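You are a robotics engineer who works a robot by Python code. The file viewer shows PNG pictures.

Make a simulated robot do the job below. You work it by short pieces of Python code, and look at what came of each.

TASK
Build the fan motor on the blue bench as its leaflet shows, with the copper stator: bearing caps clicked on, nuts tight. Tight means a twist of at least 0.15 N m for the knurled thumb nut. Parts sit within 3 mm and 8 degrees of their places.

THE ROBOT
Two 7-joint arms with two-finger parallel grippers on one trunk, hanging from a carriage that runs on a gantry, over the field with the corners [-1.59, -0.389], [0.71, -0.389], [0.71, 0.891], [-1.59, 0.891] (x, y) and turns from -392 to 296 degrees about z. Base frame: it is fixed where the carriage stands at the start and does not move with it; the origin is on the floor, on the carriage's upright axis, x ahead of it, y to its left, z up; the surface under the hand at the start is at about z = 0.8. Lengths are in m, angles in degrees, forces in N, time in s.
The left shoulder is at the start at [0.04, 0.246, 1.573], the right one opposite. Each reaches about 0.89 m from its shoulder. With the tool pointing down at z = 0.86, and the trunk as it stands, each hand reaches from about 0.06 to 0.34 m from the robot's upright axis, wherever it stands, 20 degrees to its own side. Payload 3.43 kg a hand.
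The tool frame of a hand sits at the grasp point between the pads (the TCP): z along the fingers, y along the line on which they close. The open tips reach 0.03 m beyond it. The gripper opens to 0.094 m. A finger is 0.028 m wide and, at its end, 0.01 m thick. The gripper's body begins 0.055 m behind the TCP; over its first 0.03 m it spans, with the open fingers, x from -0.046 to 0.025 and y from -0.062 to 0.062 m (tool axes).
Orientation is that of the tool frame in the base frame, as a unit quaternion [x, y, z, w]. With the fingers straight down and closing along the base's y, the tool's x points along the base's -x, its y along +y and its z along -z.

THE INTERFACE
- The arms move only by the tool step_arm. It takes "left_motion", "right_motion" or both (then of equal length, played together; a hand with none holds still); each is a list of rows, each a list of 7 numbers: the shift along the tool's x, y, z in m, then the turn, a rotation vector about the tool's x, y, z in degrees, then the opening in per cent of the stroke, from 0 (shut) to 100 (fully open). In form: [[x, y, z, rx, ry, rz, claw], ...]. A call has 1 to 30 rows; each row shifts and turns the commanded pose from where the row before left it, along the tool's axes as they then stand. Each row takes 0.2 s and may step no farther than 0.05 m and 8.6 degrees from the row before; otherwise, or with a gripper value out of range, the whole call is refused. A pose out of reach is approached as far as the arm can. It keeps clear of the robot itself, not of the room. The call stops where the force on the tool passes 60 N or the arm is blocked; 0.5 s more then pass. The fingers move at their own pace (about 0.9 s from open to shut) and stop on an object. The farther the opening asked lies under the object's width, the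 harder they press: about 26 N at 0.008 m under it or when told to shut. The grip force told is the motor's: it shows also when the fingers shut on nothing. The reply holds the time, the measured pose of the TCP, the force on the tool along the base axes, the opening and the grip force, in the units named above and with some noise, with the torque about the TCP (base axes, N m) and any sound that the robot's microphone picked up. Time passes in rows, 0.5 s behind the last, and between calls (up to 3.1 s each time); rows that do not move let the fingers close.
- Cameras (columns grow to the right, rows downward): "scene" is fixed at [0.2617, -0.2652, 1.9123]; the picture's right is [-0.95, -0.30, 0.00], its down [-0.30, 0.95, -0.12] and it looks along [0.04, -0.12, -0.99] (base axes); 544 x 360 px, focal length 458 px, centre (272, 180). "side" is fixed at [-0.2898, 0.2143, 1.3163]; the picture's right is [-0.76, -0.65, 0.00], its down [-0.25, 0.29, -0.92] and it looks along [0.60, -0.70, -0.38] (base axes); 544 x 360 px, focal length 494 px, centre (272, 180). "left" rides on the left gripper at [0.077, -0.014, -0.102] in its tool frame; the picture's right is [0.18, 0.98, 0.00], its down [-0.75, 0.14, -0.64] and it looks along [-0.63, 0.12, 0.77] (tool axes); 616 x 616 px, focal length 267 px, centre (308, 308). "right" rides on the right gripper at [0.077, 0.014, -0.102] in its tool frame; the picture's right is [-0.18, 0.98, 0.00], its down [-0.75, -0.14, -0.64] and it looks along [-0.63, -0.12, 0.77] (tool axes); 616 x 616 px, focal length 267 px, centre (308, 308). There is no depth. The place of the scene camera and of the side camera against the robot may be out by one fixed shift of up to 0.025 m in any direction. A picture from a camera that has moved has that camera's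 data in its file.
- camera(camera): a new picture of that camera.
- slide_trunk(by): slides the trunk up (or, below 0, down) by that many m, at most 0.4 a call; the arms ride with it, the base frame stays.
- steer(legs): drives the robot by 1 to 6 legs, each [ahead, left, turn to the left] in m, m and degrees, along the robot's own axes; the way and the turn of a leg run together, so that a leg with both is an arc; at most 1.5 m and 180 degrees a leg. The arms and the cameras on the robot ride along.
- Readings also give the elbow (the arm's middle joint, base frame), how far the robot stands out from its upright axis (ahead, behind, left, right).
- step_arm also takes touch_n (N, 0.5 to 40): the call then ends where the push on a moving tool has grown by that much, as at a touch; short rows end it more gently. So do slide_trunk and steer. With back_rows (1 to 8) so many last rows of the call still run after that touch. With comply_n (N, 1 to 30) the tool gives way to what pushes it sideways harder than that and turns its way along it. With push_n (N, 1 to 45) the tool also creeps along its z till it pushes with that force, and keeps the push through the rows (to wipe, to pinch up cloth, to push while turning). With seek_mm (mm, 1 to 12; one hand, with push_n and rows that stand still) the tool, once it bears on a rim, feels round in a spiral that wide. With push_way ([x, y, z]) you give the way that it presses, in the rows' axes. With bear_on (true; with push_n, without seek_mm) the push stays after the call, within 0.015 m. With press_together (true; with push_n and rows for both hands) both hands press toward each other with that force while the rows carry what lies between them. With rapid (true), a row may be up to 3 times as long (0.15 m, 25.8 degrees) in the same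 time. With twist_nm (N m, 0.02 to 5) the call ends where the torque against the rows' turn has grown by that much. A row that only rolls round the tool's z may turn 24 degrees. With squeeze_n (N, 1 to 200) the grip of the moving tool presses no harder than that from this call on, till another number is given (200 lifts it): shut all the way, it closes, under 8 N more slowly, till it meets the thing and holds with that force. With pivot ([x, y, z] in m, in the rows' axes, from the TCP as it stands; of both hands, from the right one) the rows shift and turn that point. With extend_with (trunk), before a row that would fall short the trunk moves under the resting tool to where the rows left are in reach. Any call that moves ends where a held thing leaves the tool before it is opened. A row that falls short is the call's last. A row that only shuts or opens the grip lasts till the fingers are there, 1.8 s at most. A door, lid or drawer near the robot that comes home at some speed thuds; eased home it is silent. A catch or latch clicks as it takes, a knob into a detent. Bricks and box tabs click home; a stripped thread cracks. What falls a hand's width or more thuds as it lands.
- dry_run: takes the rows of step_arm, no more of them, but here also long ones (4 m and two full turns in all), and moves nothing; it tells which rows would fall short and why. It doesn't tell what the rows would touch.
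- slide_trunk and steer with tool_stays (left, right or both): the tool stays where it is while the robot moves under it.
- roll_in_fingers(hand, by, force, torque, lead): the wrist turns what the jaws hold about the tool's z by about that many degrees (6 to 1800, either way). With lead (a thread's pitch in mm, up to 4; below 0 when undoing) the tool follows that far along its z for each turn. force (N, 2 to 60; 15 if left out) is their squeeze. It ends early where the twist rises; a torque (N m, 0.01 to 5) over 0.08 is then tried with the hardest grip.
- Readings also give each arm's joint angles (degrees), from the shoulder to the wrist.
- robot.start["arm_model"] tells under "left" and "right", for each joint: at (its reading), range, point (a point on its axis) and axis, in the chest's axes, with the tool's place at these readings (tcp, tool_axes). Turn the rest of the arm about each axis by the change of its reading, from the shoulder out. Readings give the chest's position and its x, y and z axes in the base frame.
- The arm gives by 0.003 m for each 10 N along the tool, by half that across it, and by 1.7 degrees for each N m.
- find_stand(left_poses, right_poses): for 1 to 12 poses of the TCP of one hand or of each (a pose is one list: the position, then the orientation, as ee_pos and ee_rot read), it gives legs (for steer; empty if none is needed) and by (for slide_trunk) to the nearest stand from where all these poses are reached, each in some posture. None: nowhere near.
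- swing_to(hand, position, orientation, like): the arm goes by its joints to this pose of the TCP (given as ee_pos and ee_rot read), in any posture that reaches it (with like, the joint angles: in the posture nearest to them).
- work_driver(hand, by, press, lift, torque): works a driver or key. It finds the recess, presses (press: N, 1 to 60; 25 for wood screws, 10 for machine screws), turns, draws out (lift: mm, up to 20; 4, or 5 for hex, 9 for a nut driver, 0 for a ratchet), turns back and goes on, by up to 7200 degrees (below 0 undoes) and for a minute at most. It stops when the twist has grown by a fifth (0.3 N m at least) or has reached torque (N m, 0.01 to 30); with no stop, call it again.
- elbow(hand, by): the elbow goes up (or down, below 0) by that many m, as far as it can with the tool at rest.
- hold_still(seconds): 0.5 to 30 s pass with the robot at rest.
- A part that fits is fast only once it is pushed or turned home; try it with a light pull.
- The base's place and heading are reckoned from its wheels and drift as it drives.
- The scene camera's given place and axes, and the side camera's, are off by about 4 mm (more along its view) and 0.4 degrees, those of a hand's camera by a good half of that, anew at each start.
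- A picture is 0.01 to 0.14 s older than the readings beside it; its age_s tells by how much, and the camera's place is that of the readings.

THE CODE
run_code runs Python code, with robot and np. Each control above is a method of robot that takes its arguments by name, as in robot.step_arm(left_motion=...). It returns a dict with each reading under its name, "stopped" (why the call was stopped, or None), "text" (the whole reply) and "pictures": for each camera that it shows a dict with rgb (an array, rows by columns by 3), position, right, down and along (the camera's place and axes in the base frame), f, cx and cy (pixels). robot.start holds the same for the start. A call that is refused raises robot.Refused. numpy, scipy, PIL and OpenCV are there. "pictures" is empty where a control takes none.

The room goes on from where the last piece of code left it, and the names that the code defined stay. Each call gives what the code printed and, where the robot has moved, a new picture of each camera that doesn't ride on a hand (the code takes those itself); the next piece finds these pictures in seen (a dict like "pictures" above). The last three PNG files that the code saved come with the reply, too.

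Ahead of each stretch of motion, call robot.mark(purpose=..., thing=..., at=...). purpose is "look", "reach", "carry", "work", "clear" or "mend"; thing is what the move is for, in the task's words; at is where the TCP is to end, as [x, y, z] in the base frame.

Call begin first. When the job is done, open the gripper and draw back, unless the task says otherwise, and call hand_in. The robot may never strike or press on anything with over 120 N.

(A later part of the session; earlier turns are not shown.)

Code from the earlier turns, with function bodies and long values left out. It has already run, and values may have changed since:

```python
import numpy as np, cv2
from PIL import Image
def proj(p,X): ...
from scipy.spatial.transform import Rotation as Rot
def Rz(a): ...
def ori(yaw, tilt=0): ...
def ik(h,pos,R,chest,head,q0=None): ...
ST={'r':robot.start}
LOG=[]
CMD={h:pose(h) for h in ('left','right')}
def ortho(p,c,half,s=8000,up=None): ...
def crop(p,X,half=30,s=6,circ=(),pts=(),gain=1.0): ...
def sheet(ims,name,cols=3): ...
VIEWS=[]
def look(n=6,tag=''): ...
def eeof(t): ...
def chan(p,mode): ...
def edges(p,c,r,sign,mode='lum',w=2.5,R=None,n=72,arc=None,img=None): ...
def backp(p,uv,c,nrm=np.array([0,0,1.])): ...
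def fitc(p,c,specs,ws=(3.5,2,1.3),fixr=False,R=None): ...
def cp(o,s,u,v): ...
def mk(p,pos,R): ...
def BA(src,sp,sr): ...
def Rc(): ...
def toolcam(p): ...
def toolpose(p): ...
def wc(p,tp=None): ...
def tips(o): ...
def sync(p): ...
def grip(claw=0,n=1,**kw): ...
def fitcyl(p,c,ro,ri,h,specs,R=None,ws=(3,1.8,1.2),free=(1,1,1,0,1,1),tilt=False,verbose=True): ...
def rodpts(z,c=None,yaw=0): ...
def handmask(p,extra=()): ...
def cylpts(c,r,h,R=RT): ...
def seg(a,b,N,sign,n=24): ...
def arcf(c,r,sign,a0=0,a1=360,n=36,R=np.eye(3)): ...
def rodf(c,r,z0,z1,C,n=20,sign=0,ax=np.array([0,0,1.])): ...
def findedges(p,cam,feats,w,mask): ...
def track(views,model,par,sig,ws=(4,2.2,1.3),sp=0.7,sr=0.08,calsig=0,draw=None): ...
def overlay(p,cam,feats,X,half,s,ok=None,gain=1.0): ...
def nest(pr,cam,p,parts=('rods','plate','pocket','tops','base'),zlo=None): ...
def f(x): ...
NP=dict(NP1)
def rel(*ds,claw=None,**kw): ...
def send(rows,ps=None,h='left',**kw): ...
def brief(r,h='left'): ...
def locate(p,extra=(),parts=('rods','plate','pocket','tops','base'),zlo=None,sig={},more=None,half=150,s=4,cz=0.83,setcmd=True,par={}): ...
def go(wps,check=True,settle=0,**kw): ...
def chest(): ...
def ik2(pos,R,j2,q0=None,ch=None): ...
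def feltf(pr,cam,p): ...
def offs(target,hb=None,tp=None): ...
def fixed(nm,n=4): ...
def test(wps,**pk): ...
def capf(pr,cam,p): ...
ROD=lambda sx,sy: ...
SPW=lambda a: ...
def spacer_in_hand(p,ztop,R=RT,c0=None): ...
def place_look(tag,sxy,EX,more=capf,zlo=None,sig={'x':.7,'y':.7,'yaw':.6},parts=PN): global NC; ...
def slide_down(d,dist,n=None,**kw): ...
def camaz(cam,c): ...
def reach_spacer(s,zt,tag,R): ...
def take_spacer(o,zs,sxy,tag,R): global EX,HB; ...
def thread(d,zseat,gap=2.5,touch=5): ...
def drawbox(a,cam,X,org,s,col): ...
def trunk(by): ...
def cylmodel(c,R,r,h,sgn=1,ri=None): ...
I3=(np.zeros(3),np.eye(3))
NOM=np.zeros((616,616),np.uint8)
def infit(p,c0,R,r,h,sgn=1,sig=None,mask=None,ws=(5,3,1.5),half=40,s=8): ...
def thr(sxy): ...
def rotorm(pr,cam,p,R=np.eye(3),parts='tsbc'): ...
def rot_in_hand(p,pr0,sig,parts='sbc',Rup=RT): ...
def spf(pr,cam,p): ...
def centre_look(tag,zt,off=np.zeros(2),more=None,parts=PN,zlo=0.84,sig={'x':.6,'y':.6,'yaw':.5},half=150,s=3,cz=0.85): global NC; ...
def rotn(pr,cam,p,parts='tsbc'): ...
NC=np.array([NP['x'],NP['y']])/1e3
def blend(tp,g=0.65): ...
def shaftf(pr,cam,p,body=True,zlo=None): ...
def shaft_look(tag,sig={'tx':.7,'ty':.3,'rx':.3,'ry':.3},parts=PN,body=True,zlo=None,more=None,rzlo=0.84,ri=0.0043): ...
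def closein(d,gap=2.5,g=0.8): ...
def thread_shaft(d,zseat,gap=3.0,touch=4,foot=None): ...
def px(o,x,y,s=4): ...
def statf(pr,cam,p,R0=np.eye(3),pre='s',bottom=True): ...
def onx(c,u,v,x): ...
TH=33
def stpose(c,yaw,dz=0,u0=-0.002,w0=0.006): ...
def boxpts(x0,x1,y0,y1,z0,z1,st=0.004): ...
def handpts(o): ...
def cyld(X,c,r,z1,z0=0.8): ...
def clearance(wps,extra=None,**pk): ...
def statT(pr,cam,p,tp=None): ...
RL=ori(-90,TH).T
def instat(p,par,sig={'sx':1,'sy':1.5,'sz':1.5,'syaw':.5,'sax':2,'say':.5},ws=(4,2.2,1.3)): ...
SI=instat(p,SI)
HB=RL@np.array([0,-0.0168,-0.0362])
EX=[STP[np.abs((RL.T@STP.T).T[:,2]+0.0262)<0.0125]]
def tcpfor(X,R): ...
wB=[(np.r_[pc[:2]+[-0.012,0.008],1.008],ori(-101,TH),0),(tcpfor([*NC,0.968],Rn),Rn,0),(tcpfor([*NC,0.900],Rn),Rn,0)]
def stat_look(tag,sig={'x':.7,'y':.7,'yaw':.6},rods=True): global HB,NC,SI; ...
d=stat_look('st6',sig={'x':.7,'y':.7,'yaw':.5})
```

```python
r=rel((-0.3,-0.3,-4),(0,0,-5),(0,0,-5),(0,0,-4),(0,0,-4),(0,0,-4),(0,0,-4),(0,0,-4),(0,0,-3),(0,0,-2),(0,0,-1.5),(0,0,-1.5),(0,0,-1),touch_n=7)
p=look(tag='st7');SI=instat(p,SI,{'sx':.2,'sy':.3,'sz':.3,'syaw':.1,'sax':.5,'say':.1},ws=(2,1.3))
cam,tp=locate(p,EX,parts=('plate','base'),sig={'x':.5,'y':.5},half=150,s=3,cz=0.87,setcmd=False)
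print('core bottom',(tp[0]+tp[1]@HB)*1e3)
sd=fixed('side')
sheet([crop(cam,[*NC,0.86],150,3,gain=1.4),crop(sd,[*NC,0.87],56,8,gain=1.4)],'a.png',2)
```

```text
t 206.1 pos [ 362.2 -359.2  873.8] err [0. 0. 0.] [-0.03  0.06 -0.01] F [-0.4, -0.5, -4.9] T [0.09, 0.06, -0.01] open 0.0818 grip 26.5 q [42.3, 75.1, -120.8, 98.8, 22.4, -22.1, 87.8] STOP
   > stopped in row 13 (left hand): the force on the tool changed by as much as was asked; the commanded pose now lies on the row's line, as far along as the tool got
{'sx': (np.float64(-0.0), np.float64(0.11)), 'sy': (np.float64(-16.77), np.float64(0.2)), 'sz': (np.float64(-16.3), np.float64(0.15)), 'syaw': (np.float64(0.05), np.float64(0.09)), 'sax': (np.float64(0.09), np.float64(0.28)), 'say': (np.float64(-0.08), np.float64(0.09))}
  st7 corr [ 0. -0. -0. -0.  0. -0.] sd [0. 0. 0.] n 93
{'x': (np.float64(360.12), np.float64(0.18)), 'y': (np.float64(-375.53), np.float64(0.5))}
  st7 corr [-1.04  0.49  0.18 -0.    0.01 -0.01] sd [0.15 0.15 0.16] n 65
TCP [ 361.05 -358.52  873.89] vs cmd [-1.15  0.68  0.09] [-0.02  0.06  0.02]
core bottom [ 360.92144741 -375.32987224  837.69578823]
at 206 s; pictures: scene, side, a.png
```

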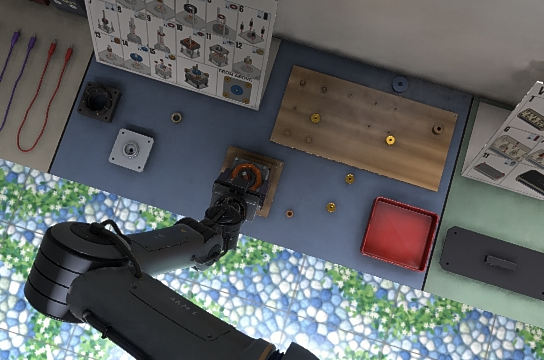

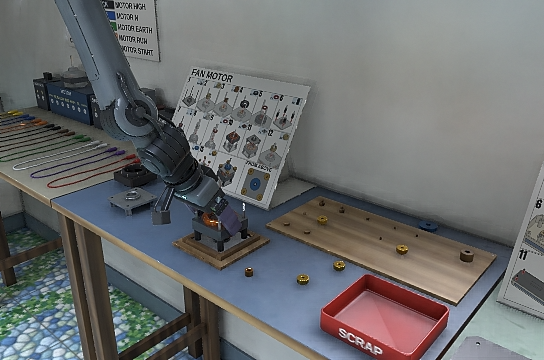

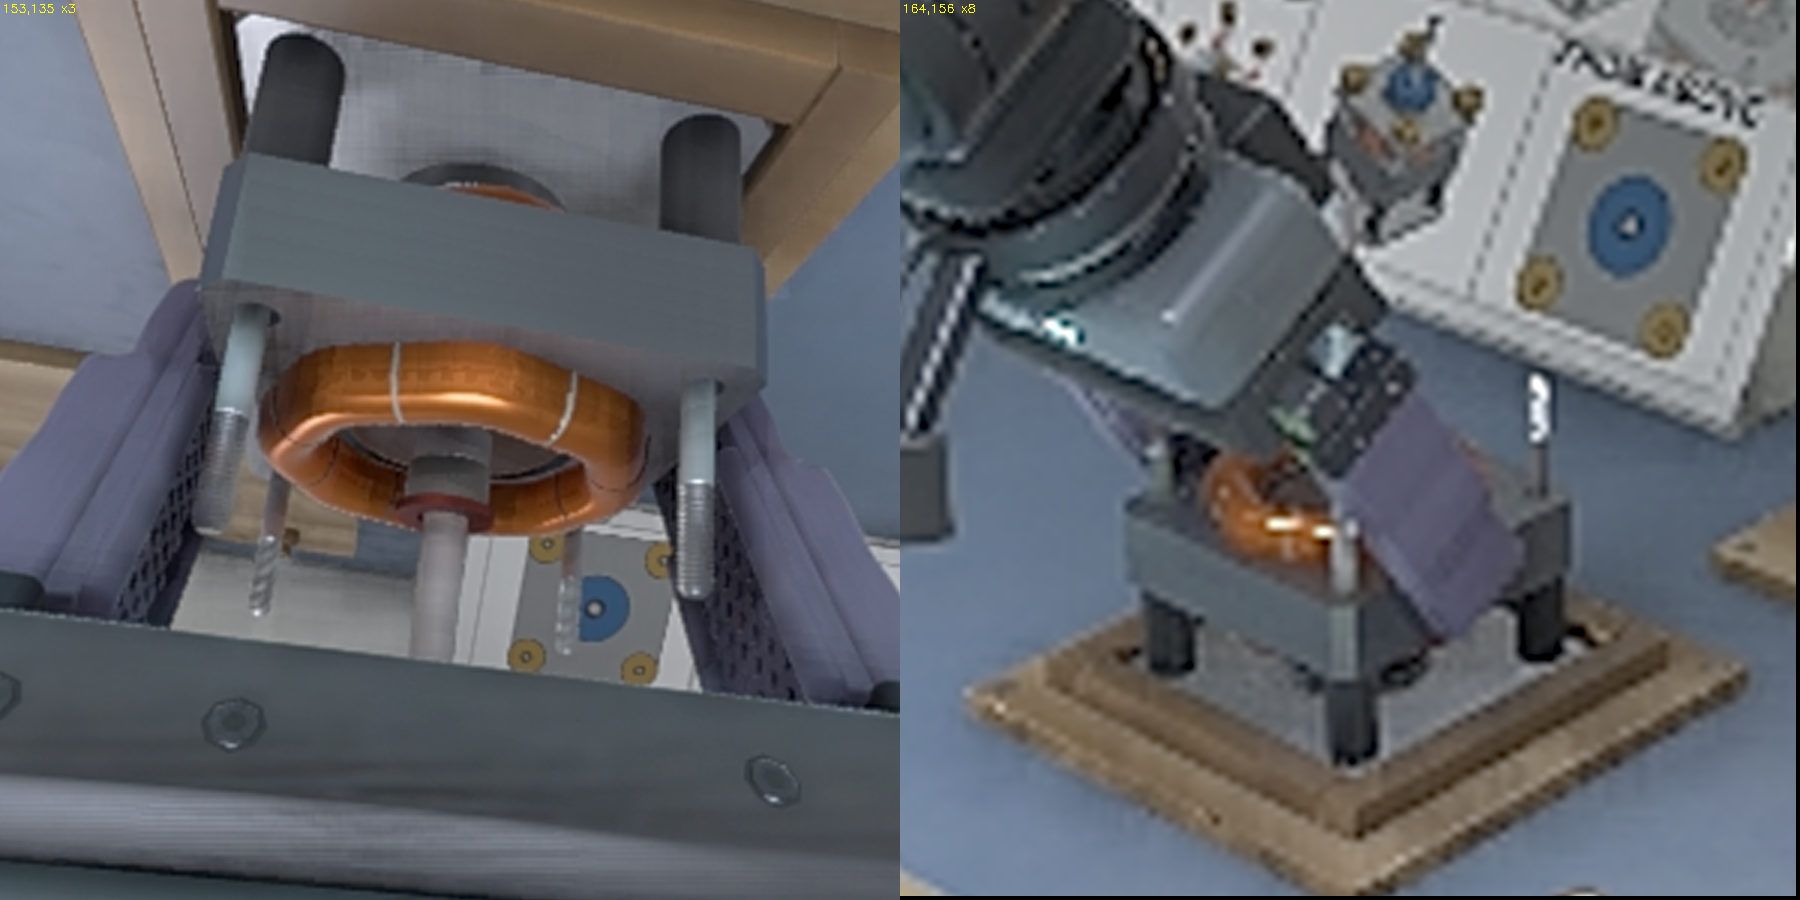

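```python
robot.mark(purpose='clear',thing='copper stator',at=[0.36,-0.33,0.99])
r=grip(100)
p=look(tag='st8');S2=instat(p,SI,{'sx':1,'sy':1,'sz':1,'syaw':.5,'sax':.5,'say':.5},ws=(3,2,1.3))
cam,tp=locate(p,EX,parts=('plate','base'),sig={'x':.5,'y':.5},half=150,s=3,cz=0.87,setcmd=True)
print('core top',(tp[0]+tp[1]@RL@np.array([S2['sx'],S2['sy'],S2['sz']])/1e3)*1e3)
T0=np.array([0.646,-0.363,0.82])
ids=[]
for i,q in enumerate(VIEWS):
    c=wc(q);uv=proj(c,T0)
    if (c['along']@(T0-c['position']))>0 and 20<uv[0]<596 and 20<uv[1]<596 and handmask(q)[int(uv[1]),int(uv[0])]==0: ids.append(i);print(i,q['tag'],np.round(c['position'],3),np.round(uv))
sheet([crop(wc(VIEWS[i]),T0,60,5,gain=1.3) for i in (2,3,4,5,42,76)],'a.png',3)
```

```text
t 207.5 pos [ 362.3 -359.4  873.8] err [ 0.1 -0.2  0. ] [-0.03  0.06 -0.01] F [-0.4, 0.1, -0.2] T [0.01, -0.02, 0.01] open 0.0936 grip 0.0 q [42.3, 75.0, -120.8, 98.8, 22.4, -22.1, 87.8] 
{'sx': (np.float64(-0.07), np.float64(0.13)), 'sy': (np.float64(-16.74), np.float64(0.26)), 'sz': (np.float64(-16.23), np.float64(0.2)), 'syaw': (np.float64(-0.17), np.float64(0.24)), 'sax': (np.float64(0.0), np.float64(0.3)), 'say': (np.float64(0.11), np.float64(0.21))}
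  st8 corr [ 0.  0.  0. -0.  0. -0.] sd [0. 0. 0.] n 91
{'x': (np.float64(360.13), np.float64(0.18)), 'y': (np.float64(-375.53), np.float64(0.5))}
  st8 corr [-0.94  0.46  0.17 -0.    0.01 -0.  ] sd [0.15 0.15 0.17] n 65
TCP [ 361.26 -358.75  873.84] vs cmd [-0.94  0.45  0.04] [-0.03  0.06  0.02]
core top [ 361.07977125 -375.49212338  857.61586579]
2 L3 [ 0.357 -0.311  1.142] [541. 198.]
3 L4 [ 0.46  -0.218  1.134] [425. 256.]
4 L5 [ 0.46  -0.218  1.025] [461. 310.]
5 g1 [ 0.46  -0.214  0.936] [513. 391.]
6 g1c [ 0.46  -0.213  0.936] [512. 392.]
61 s4d [ 0.191 -0.331  0.969] [307. 280.]
62 s4e [ 0.187 -0.332  0.962] [307. 284.]
63 s4f [ 0.186 -0.331  0.96 ] [307. 286.]
64 s4g [ 0.188 -0.333  0.961] [308. 285.]
65 s4h [ 0.189 -0.331  0.915] [304. 310.]
66 s4i [ 0.19  -0.331  0.915] [304. 310.]
72 r5 [ 0.343 -0.323  1.101] [589. 202.]
76 r9 [ 0.348 -0.297  1.089] [574. 229.]
80 v4 [ 0.346 -0.3    1.081] [584. 232.]
81 v5 [ 0.348 -0.298  1.075] [585. 236.]
86 x4 [ 0.348 -0.297  1.089] [571. 231.]
87 x5 [ 0.347 -0.3    1.074] [586. 234.]
88 x6 [ 0.348 -0.299  1.063] [593. 240.]
at 208 s; pictures: scene, side, a.png
```

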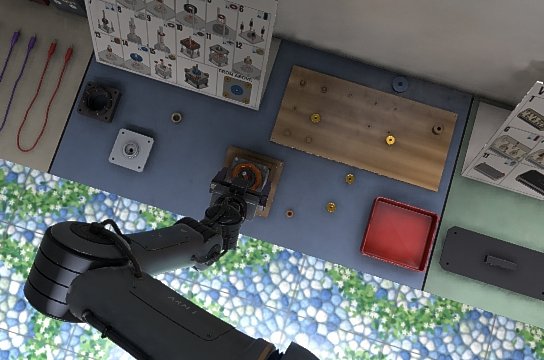

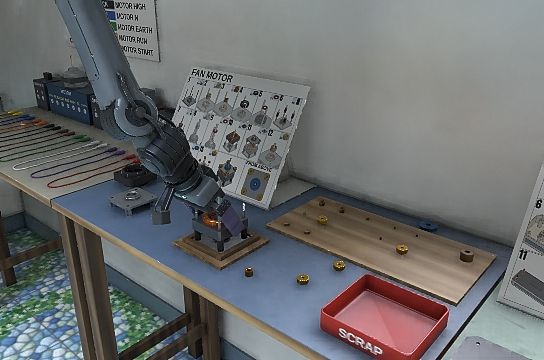

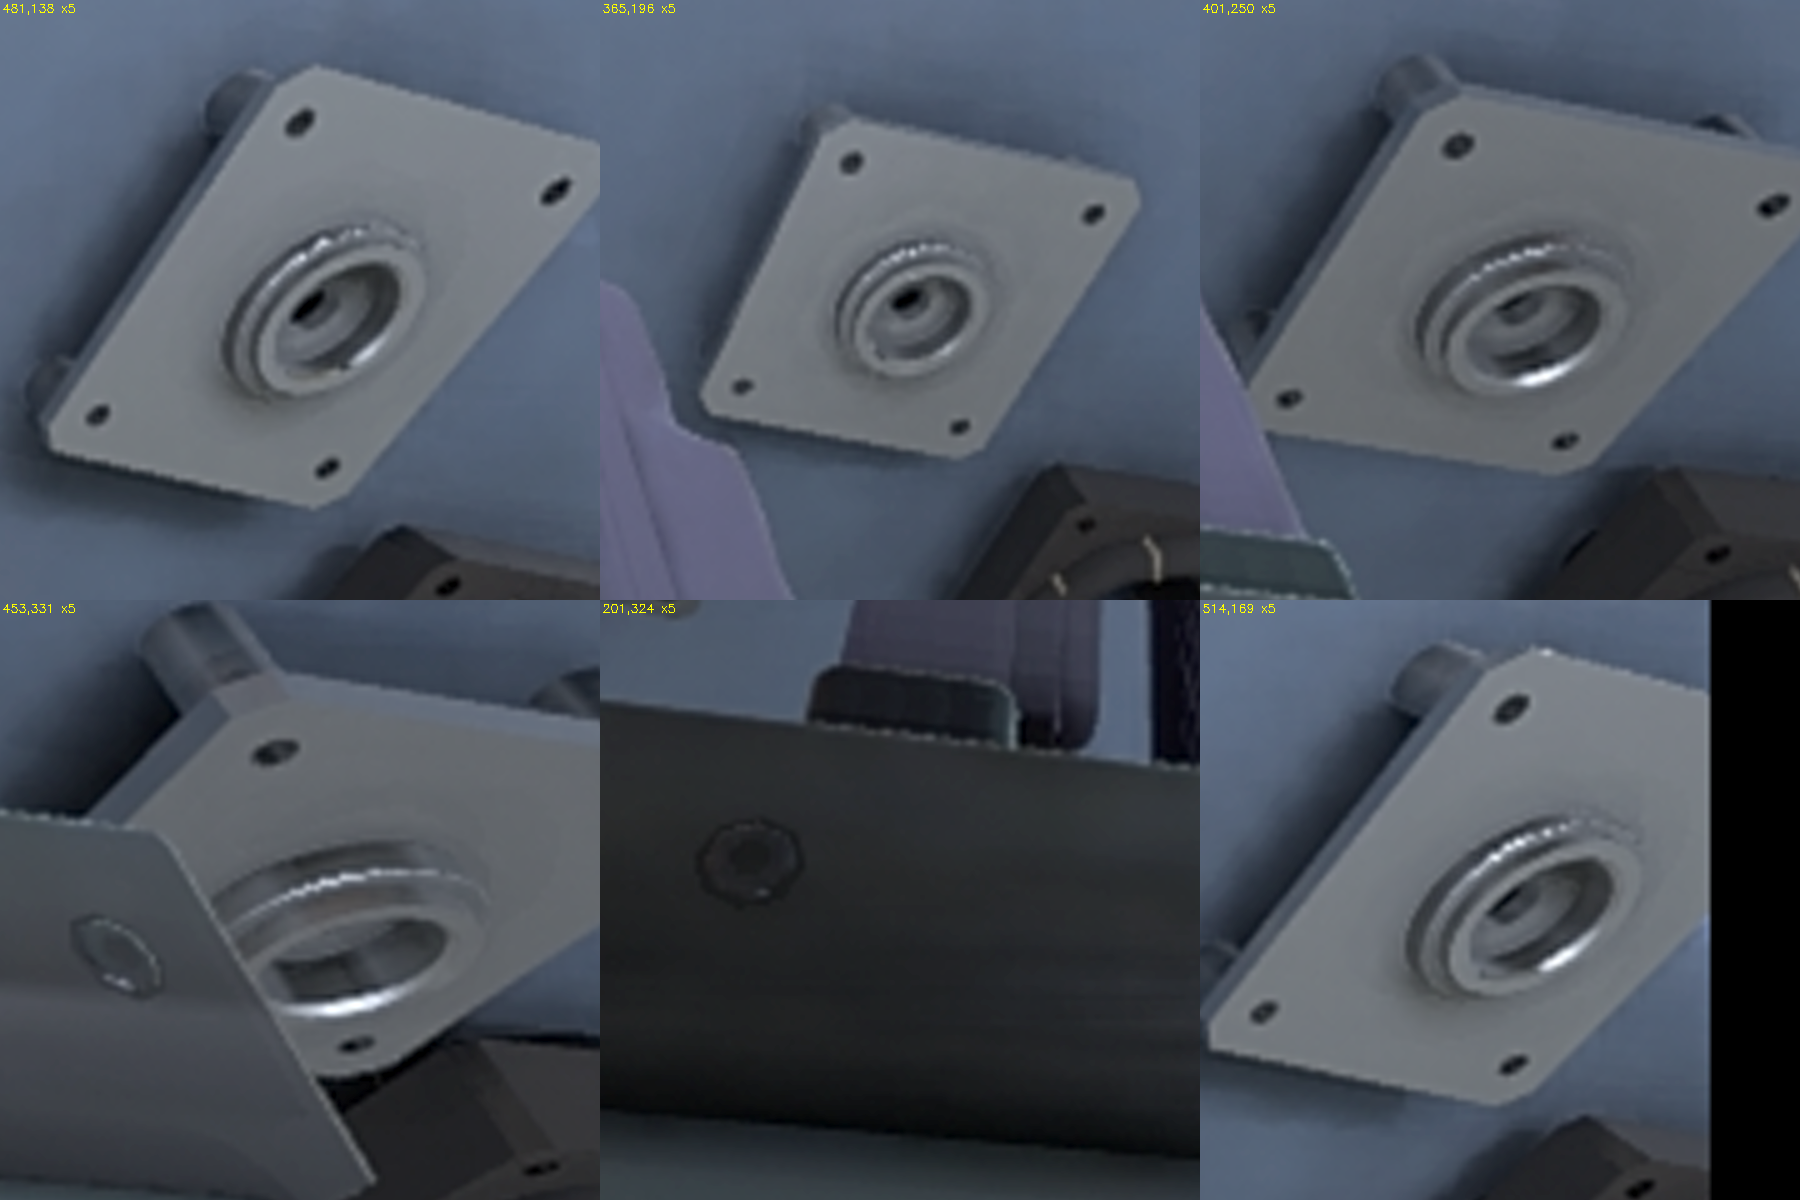

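```python
def topf(pr,cam,p,R0=np.eye(3),legs=True,boss=True):
    R=R0@Rot.from_rotvec(np.radians([pr.get('pax',0),pr.get('pay',0),0])).as_matrix()@Rz(pr['pyaw'])
    c=R0@np.array([pr['px'],pr['py'],pr['pz']])/1e3;Q=lambda x,y,z:c+R@np.array([x,y,z])/1e3
    fe=[];C=R.T@(cam['position']-c)*1e3;h=pr['ph']
    for sx in (1,-1):
        for sy in (1,-1): fe.append(arcf(Q(sx*33,sy*33,0),pr['pr']/1e3,1,n=12,R=R))
    for N in ([1,0,0],[-1,0,0],[0,-1,0],[0,1,0]):
        N=np.array(N);T_=np.array([-N[1],N[0],0])
        fe.append(seg(Q(*(N*h+T_*35)[:2],0),Q(*(N*h-T_*35)[:2],0),R@N,0,24))
        if C@N>h+60: fe.append(seg(Q(*(N*h+T_*22)[:2],-pr['pt']),Q(*(N*h-T_*22)[:2],-pr['pt']),R@N,0,16))
    if boss:
        a=np.degrees(np.arctan2(C[1],C[0]));fe.append(arcf(Q(0,0,pr['pb']),pr['pri']/1e3,0,a-80,a+80,n=20,R=R))
    return fe
TPAR={'px':647,'py':-363,'pz':822,'pyaw':-1.3,'ph':42.7,'pt':4,'pr':2.85,'pb':7.5,'pri':13.3}
vs=[(VIEWS[i],handmask(VIEWS[i],[cylpts([0,0,0.05],0.012,0.04)]),VIEWS[i].get('tp') or toolpose(VIEWS[i])) for i in (2,3,4,5,76,86)]
pr,cs=track(vs,topf,TPAR,{'px':1.5,'py':1.5,'pz':1.5,'pyaw':1,'ph':1,'pt':1,'pr':.3,'pb':1,'pri':.5},ws=(3,2,1.3),sp=0.5,sr=0.06)
TPAR=pr
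sheet([overlay(v[0],c[0],topf(pr,c[0],v[0]),T0,60,5,e[2],gain=1.4) for v,c,e in zip(vs,cs,track.E)],'a.png',3)
TC=np.array([pr['px'],pr['py'],pr['pz']-2])/1e3
pc=CMD['left'][0]
for yaw,tl in ((-91.3,0),(-91.3,20),(-91.3,33),(-91.3,40),(-1.3,20),(-1.3,33)):
    R=ori(yaw,tl);P=TC-R@[0,0,0.023]
    print(yaw,tl,end=' ');test([(pc+[0,0.03,0.06],None,100),(pc+[0.03,0.06,0.12],None,100),(P+[0,0,0.04],R,100),(P,R,100)])
```

```text
{'px': (np.float64(647.35), np.float64(0.43)), 'py': (np.float64(-362.62), np.float64(0.29)), 'pz': (np.float64(821.99), np.float64(0.44)), 'pyaw': (np.float64(-1.42), np.float64(0.09)), 'ph': (np.float64(43.15), np.float64(0.08)), 'pt': (np.float64(4.99), np.float64(0.16)), 'pr': (np.float64(2.69), np.float64(0.06)), 'pb': (np.float64(8.25), np.float64(0.26)), 'pri': (np.float64(13.04), np.float64(0.21))}
  L3 corr [-0.38  0.37 -0.24  0.01  0.04  0.03] sd [0.37 0.34 0.41] n 180
  L4 corr [ 0.46 -0.19  0.42 -0.02 -0.05 -0.01] sd [0.36 0.34 0.43] n 151
  L5 corr [-0.35 -0.47 -0.03 -0.02  0.01 -0.02] sd [0.34 0.32 0.38] n 156
  g1 corr [-0.35  0.23 -0.45  0.    0.01  0.  ] sd [0.37 0.34 0.36] n 110
  r9 corr [ 0.36  0.21  0.17  0.01 -0.02  0.02] sd [0.38 0.34 0.4 ] n 144
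  x4 corr [ 0.21 -0.19  0.13 -0.01 -0.02 -0.02] sd [0.38 0.34 0.4 ] n 146
-91.3 0 13 every row is in reach
-91.3 20 13 every row is in reach
-91.3 33 13 every row is in reach
-91.3 40 13 every row is in reach
-1.3 20 18 every row is in reach
-1.3 33 18 every row is in reach
at 208 s; pictures: scene, side, a.png
```

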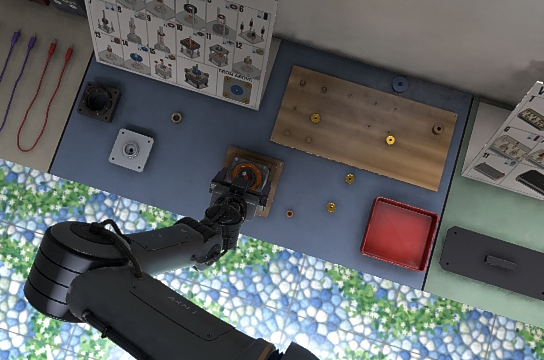

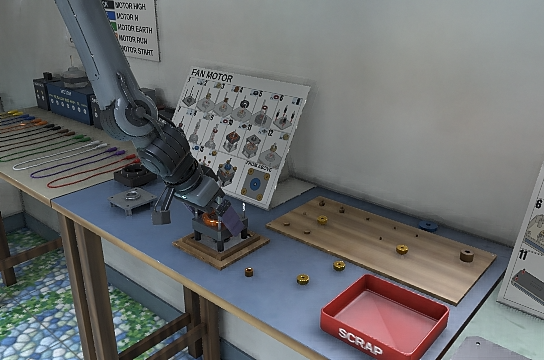

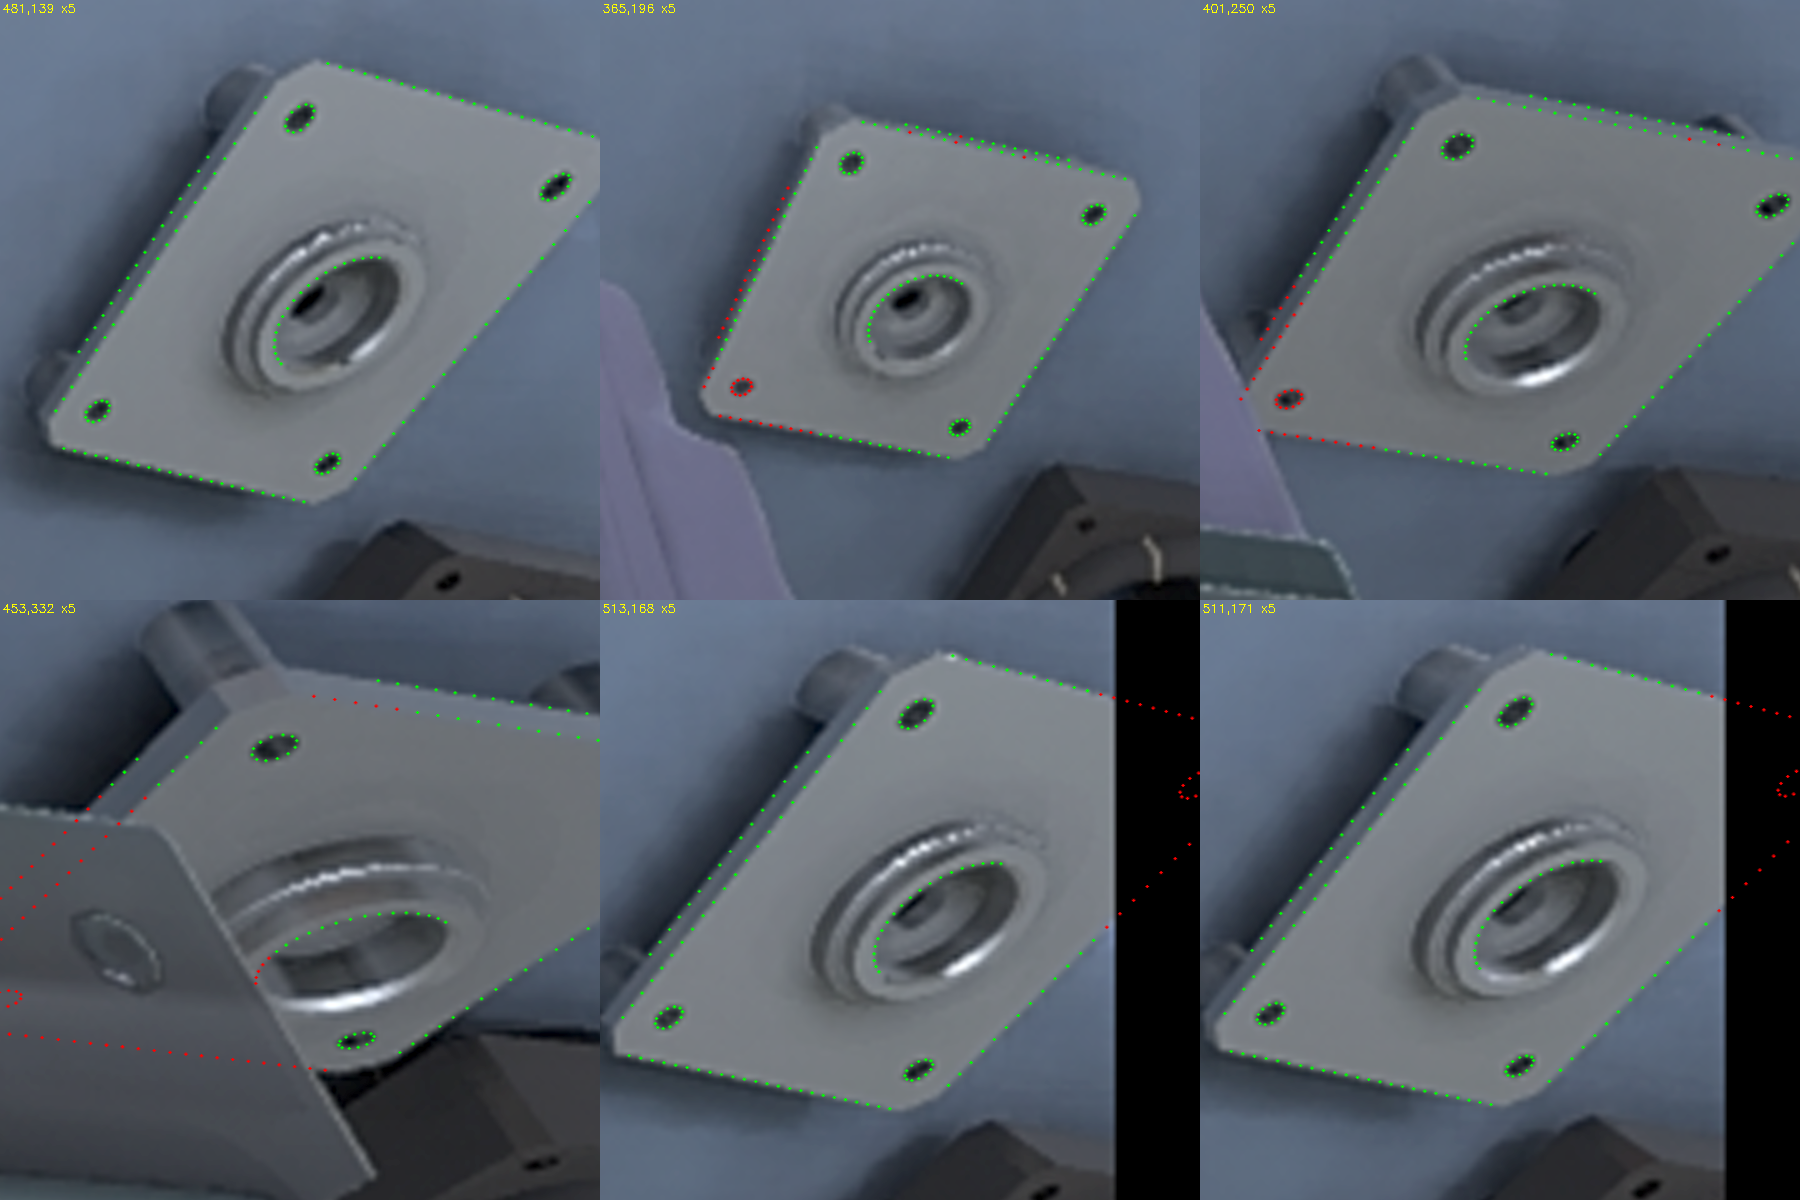

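```python
c3=wc(VIEWS[3]);im=crop(c3,[0.74,-0.45,0.82],60,8,gain=1.8);
sheet([im,ortho(c3,[0.69,-0.41,0.829],0.12,4000)],'a.png',2)
Rt=ori(-91.42,TH);TC=np.array([TPAR['px'],TPAR['py'],819.5])/1e3;Pt=TC-Rt@[0,0,0.0225]
pc,Rc_=CMD['left']
wC=[(pc-Rc_[:,2]*0.085,Rc_,100),(np.array([0.50,-0.325,0.935]),None,100),(Pt+[-0.005,0.004,0.05],Rt,100),(Pt+[0,0,0.024],Rt,100)]
clearance(wC,rad=0.02);test(wC,rad=0.02)
ch,hd=chest()
for dz in (0,-0.04):
    print(np.round(ik('left',Pt,Rt,ch+[0,0,dz],hd,ST['r']['left_joint angles'])[0]),np.round(ik('left',[0.573,-0.472,0.83],ori(-90,20),ch+[0,0,dz],hd,ST['r']['left_joint angles'])[0]))
```

```text
[[ 13  41  39  26  30  58  92 129 166 199 215]
 [  8  10  17  29  22  30  65  97 134 167 183]
 [ 47  70  99 108 105 100  88  75  62  44  30]]
11 every row is in reach
[ 10.  57. -63.  24.  -1.  37.  73.] [ 36.  52. -83.  27. -23.  22.  75.]
[  8.  70. -71.  44.   9.  29.  86.] [ 30.  61. -66.  43. -31.  12.  69.]
at 208 s; pictures: scene, side, a.png
```

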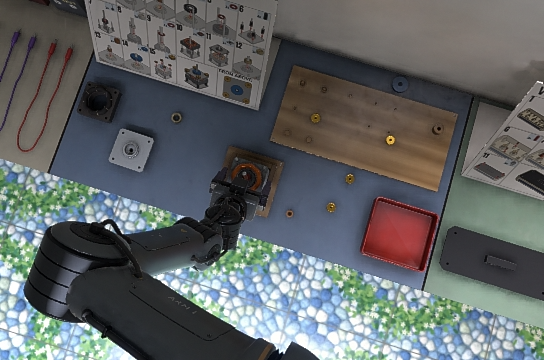

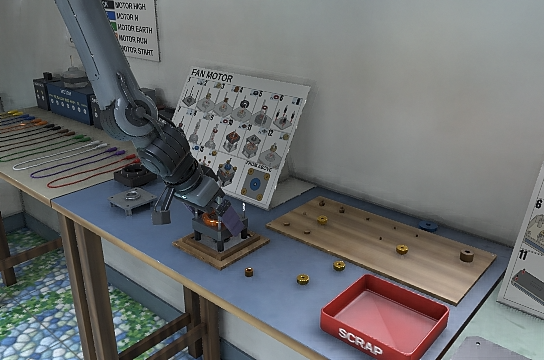

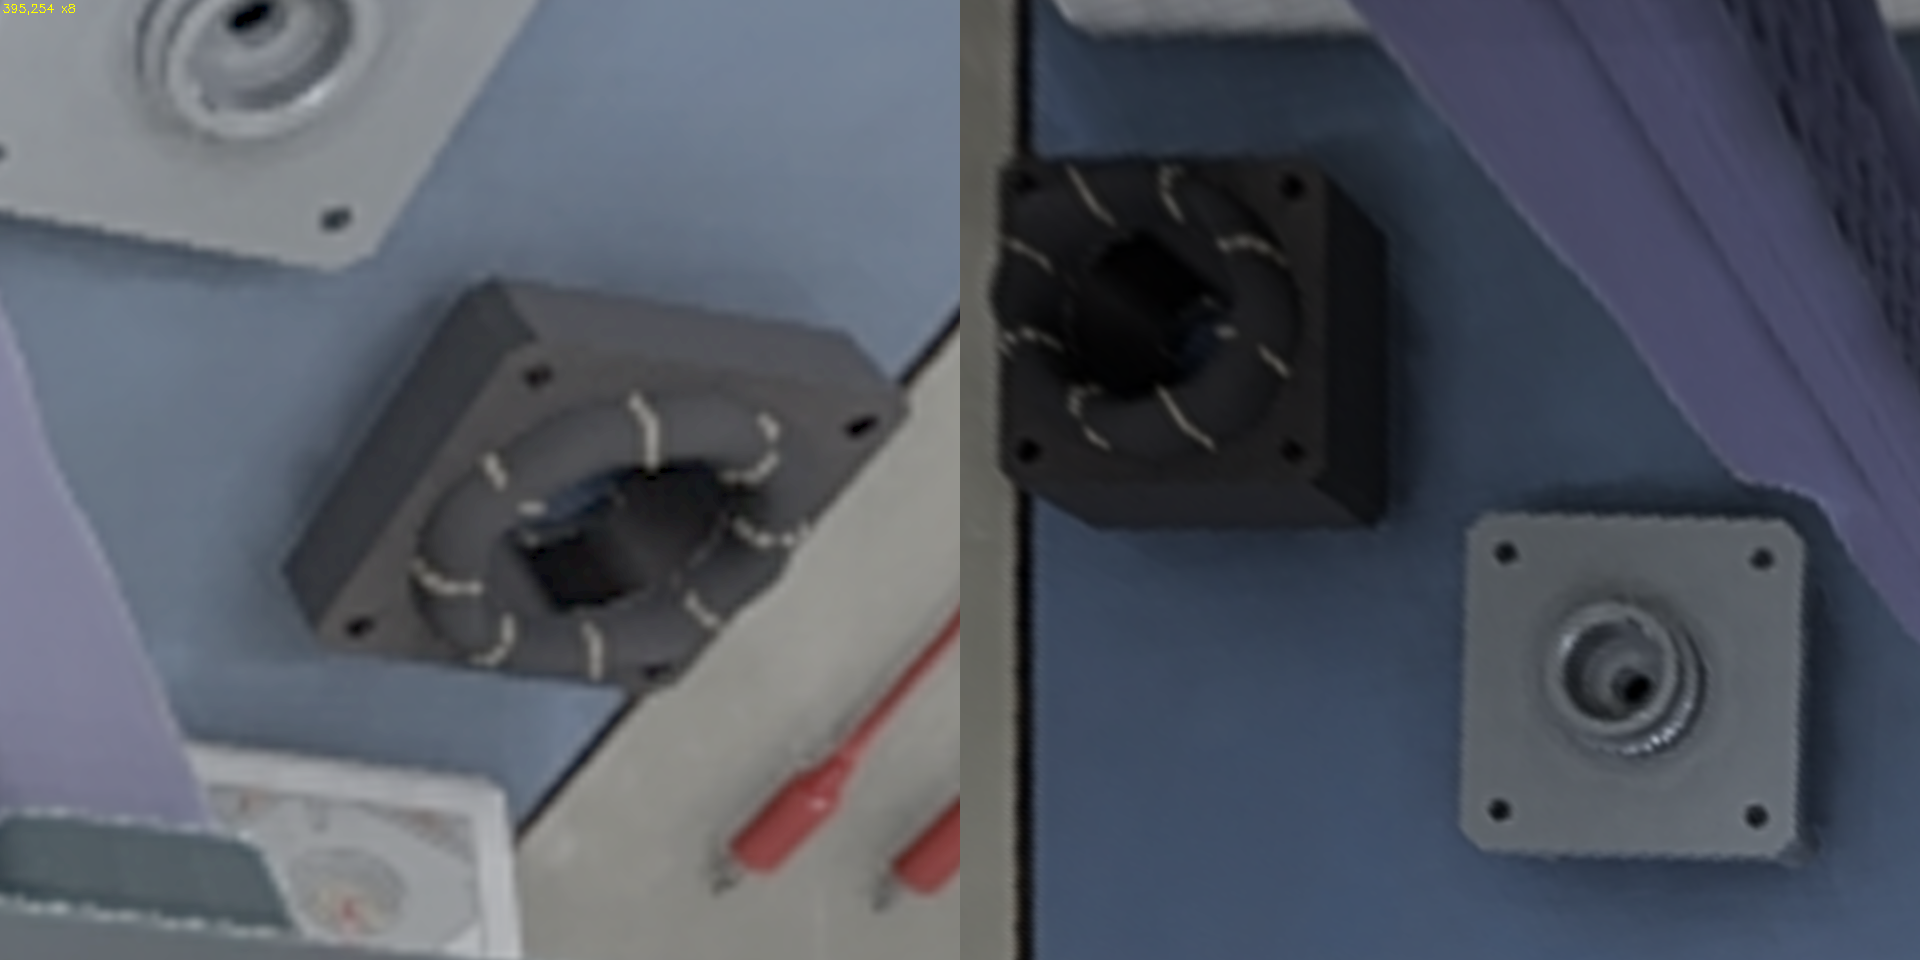

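```python
robot.mark(purpose='reach',thing='top plate',at=[float(x) for x in Pt])
r=go(wC,rad=0.02)
p=look(tag='tp1')
pr,cs=track([(p,handmask(p),toolpose(p))],topf,TPAR,{'px':.4,'py':.4,'pyaw':.2,'pz':.2},ws=(4,2.2,1.3),sp=0.8,sr=0.06)
cam,tp=cs[0];p['tp']=tp
TC=np.array([pr['px'],pr['py'],pr['pz']-2.5])/1e3;Pt=TC-Rt@[0,0,0.0225]
print(tp[0]*1e3,(Pt-tp[0])*1e3,np.degrees(Rot.from_matrix(tp[1]@Rt.T).as_rotvec()),ST['r']['chest position'])
sheet([p['rgb'],overlay(p,cam,topf(pr,cam,p),TC,150,3,track.E[0][2],gain=1.4)],'a.png',2)
```

```text
t 210.2 pos [ 646.7 -350.1  862.7] err [-1.   0.3  0.3] [ 0.08  0.11 -0.22] F [0.6, 0.7, -0.2] T [-0.02, 0.04, -0.01] open 0.0936 grip 0.1 q [21.5, 62.0, -111.3, 28.2, 34.2, 27.0, 115.3] 
{'px': (np.float64(647.45), np.float64(0.36)), 'py': (np.float64(-362.91), np.float64(0.36)), 'pyaw': (np.float64(-1.5), np.float64(0.12)), 'pz': (np.float64(822.0), np.float64(0.19))}
  tp1 corr [-0.42  1.17 -0.05 -0.   -0.    0.01] sd [0.36 0.38 0.23] n 180
[ 646.48199009 -349.52764299  862.5575926 ] [  1.27557843  -1.13542352 -24.18975454] [ 0.13761136  0.16125166 -0.15861468] [-0.1022, -0.0714, 1.4595]
at 210 s; pictures: scene, side, a.png
```

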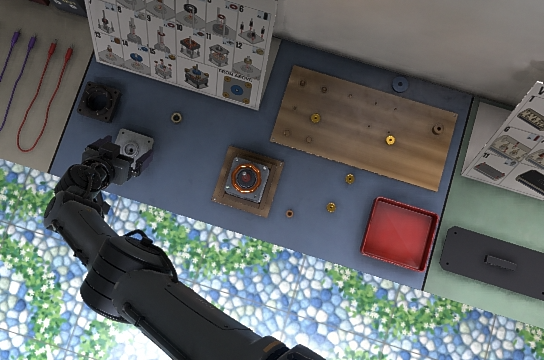

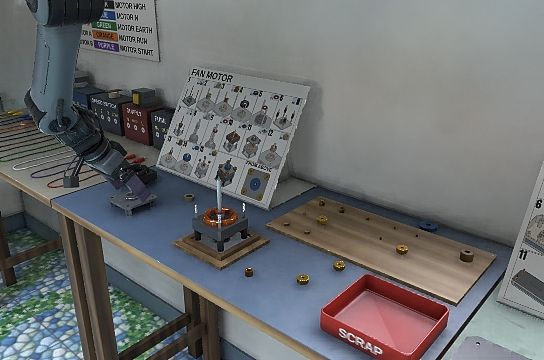

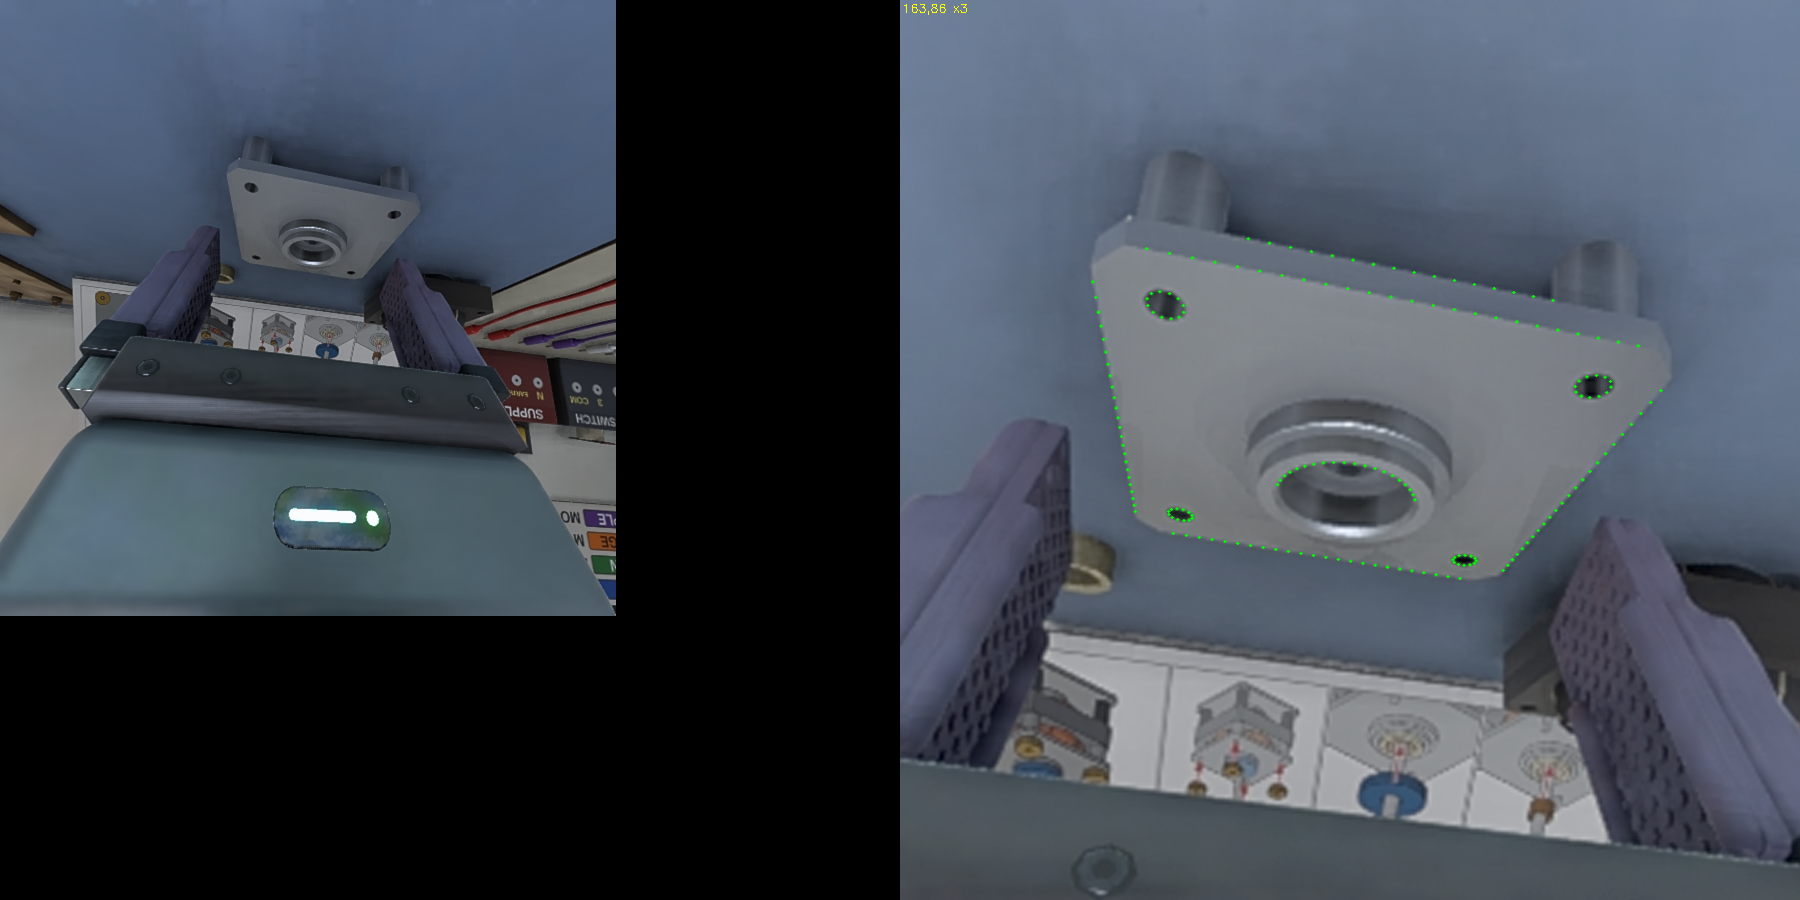

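```python
TPAR=pr;blend(tp,0.6)
r=robot.slide_trunk(by=-0.018,touch_n=6);ST['r']=r;LOG.append(r['text']);brief(r);assert not r['stopped']
CMD['left']=(CMD['left'][0]+[0,0,-0.018],CMD['left'][1])
r=go([(Pt,Rt,100)],v=0.004,touch_n=6)
assert not r['stopped']
r=grip(0,squeeze_n=200)
p=look(tag='tp2')
pr,cs=track([(p,handmask(p),toolpose(p))],topf,TPAR,{'px':1.5,'py':1.5,'pyaw':1,'pz':.3},ws=(4,2.2,1.3),sp=0.6,sr=0.06)
cam,tp=cs[0];p['tp']=tp
c_=RL.T@(tp[1].T@(np.array([pr['px'],pr['py'],pr['pz']])/1e3-tp[0]))*1e3
PI={**TPAR,'px':c_[0],'py':c_[1],'pz':c_[2],'pyaw':0,'pax':0,'pay':0};print(c_)
def topT(pr,cam,p): return topf(pr,cam,p,R0=RL)
def intop(p,par,sig={'px':1,'py':1.5,'pz':1.5,'pyaw':.5,'pax':2,'pay':.5},ws=(4,2.2,1.3)):
    pr,cs=track([(p,NOM,I3)],topT,par,sig,ws=ws,sp=1e-4,sr=1e-5)
    intop.im=overlay(p,cs[0][0],topT(pr,cs[0][0],p),RL@np.array([pr['px'],pr['py']+15,pr['pz']])/1e3,110,4,track.E[0][2],gain=1.4);return pr
PI=intop(p,PI)
sheet([p['rgb'],intop.im],'a.png',2)
```

```text
t 211.9 pos [ 646.2 -350.   843.7] err [ -0.8  -0.1 -18.8] [ 0.15 -0.08  0.01] F [-0.1, 0.7, 0.2] T [0.04, 0.02, 0.0] open 0.0936 grip 0.1 q [22.0, 62.0, -112.7, 28.2, 35.0, 26.3, 116.3] 
t 213.0 pos [ 646.3 -350.2  838.6] err [-1.5  0.5  0.2] [ 0.23 -0.01 -0.02] F [-0.6, 0.6, -0.2] T [0.05, -0.02, -0.03] open 0.0936 grip 0.0 q [19.0, 59.1, -108.6, 22.6, 34.6, 29.2, 116.4] 
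t 214.2 pos [ 646.5 -350.   838.6] err [-1.3  0.7  0.2] [ 0.15 -0.04  0.16] F [-0.6, 0.1, 0.3] T [0.01, 0.0, -0.01] open 0.0853 grip 25.8 q [19.0, 59.1, -108.6, 22.6, 34.6, 29.1, 116.3] 
{'px': (np.float64(647.27), np.float64(0.57)), 'py': (np.float64(-363.19), np.float64(0.61)), 'pyaw': (np.float64(-1.51), np.float64(0.21)), 'pz': (np.float64(821.92), np.float64(0.27))}
  tp2 corr [ 0.03  0.04  0.31 -0.02 -0.    0.  ] sd [0.56 0.56 0.3 ] n 126
[  0.05440834 -12.72288597 -17.13637293]
{'px': (np.float64(0.03), np.float64(0.08)), 'py': (np.float64(-12.8), np.float64(0.23)), 'pz': (np.float64(-17.19), np.float64(0.11)), 'pyaw': (np.float64(-0.05), np.float64(0.17)), 'pax': (np.float64(-0.13), np.float64(0.11)), 'pay': (np.float64(0.03), np.float64(0.13))}
  tp2 corr [ 0.  0. -0. -0.  0. -0.] sd [0. 0. 0.] n 179
at 214 s; pictures: scene, side, a.png
```

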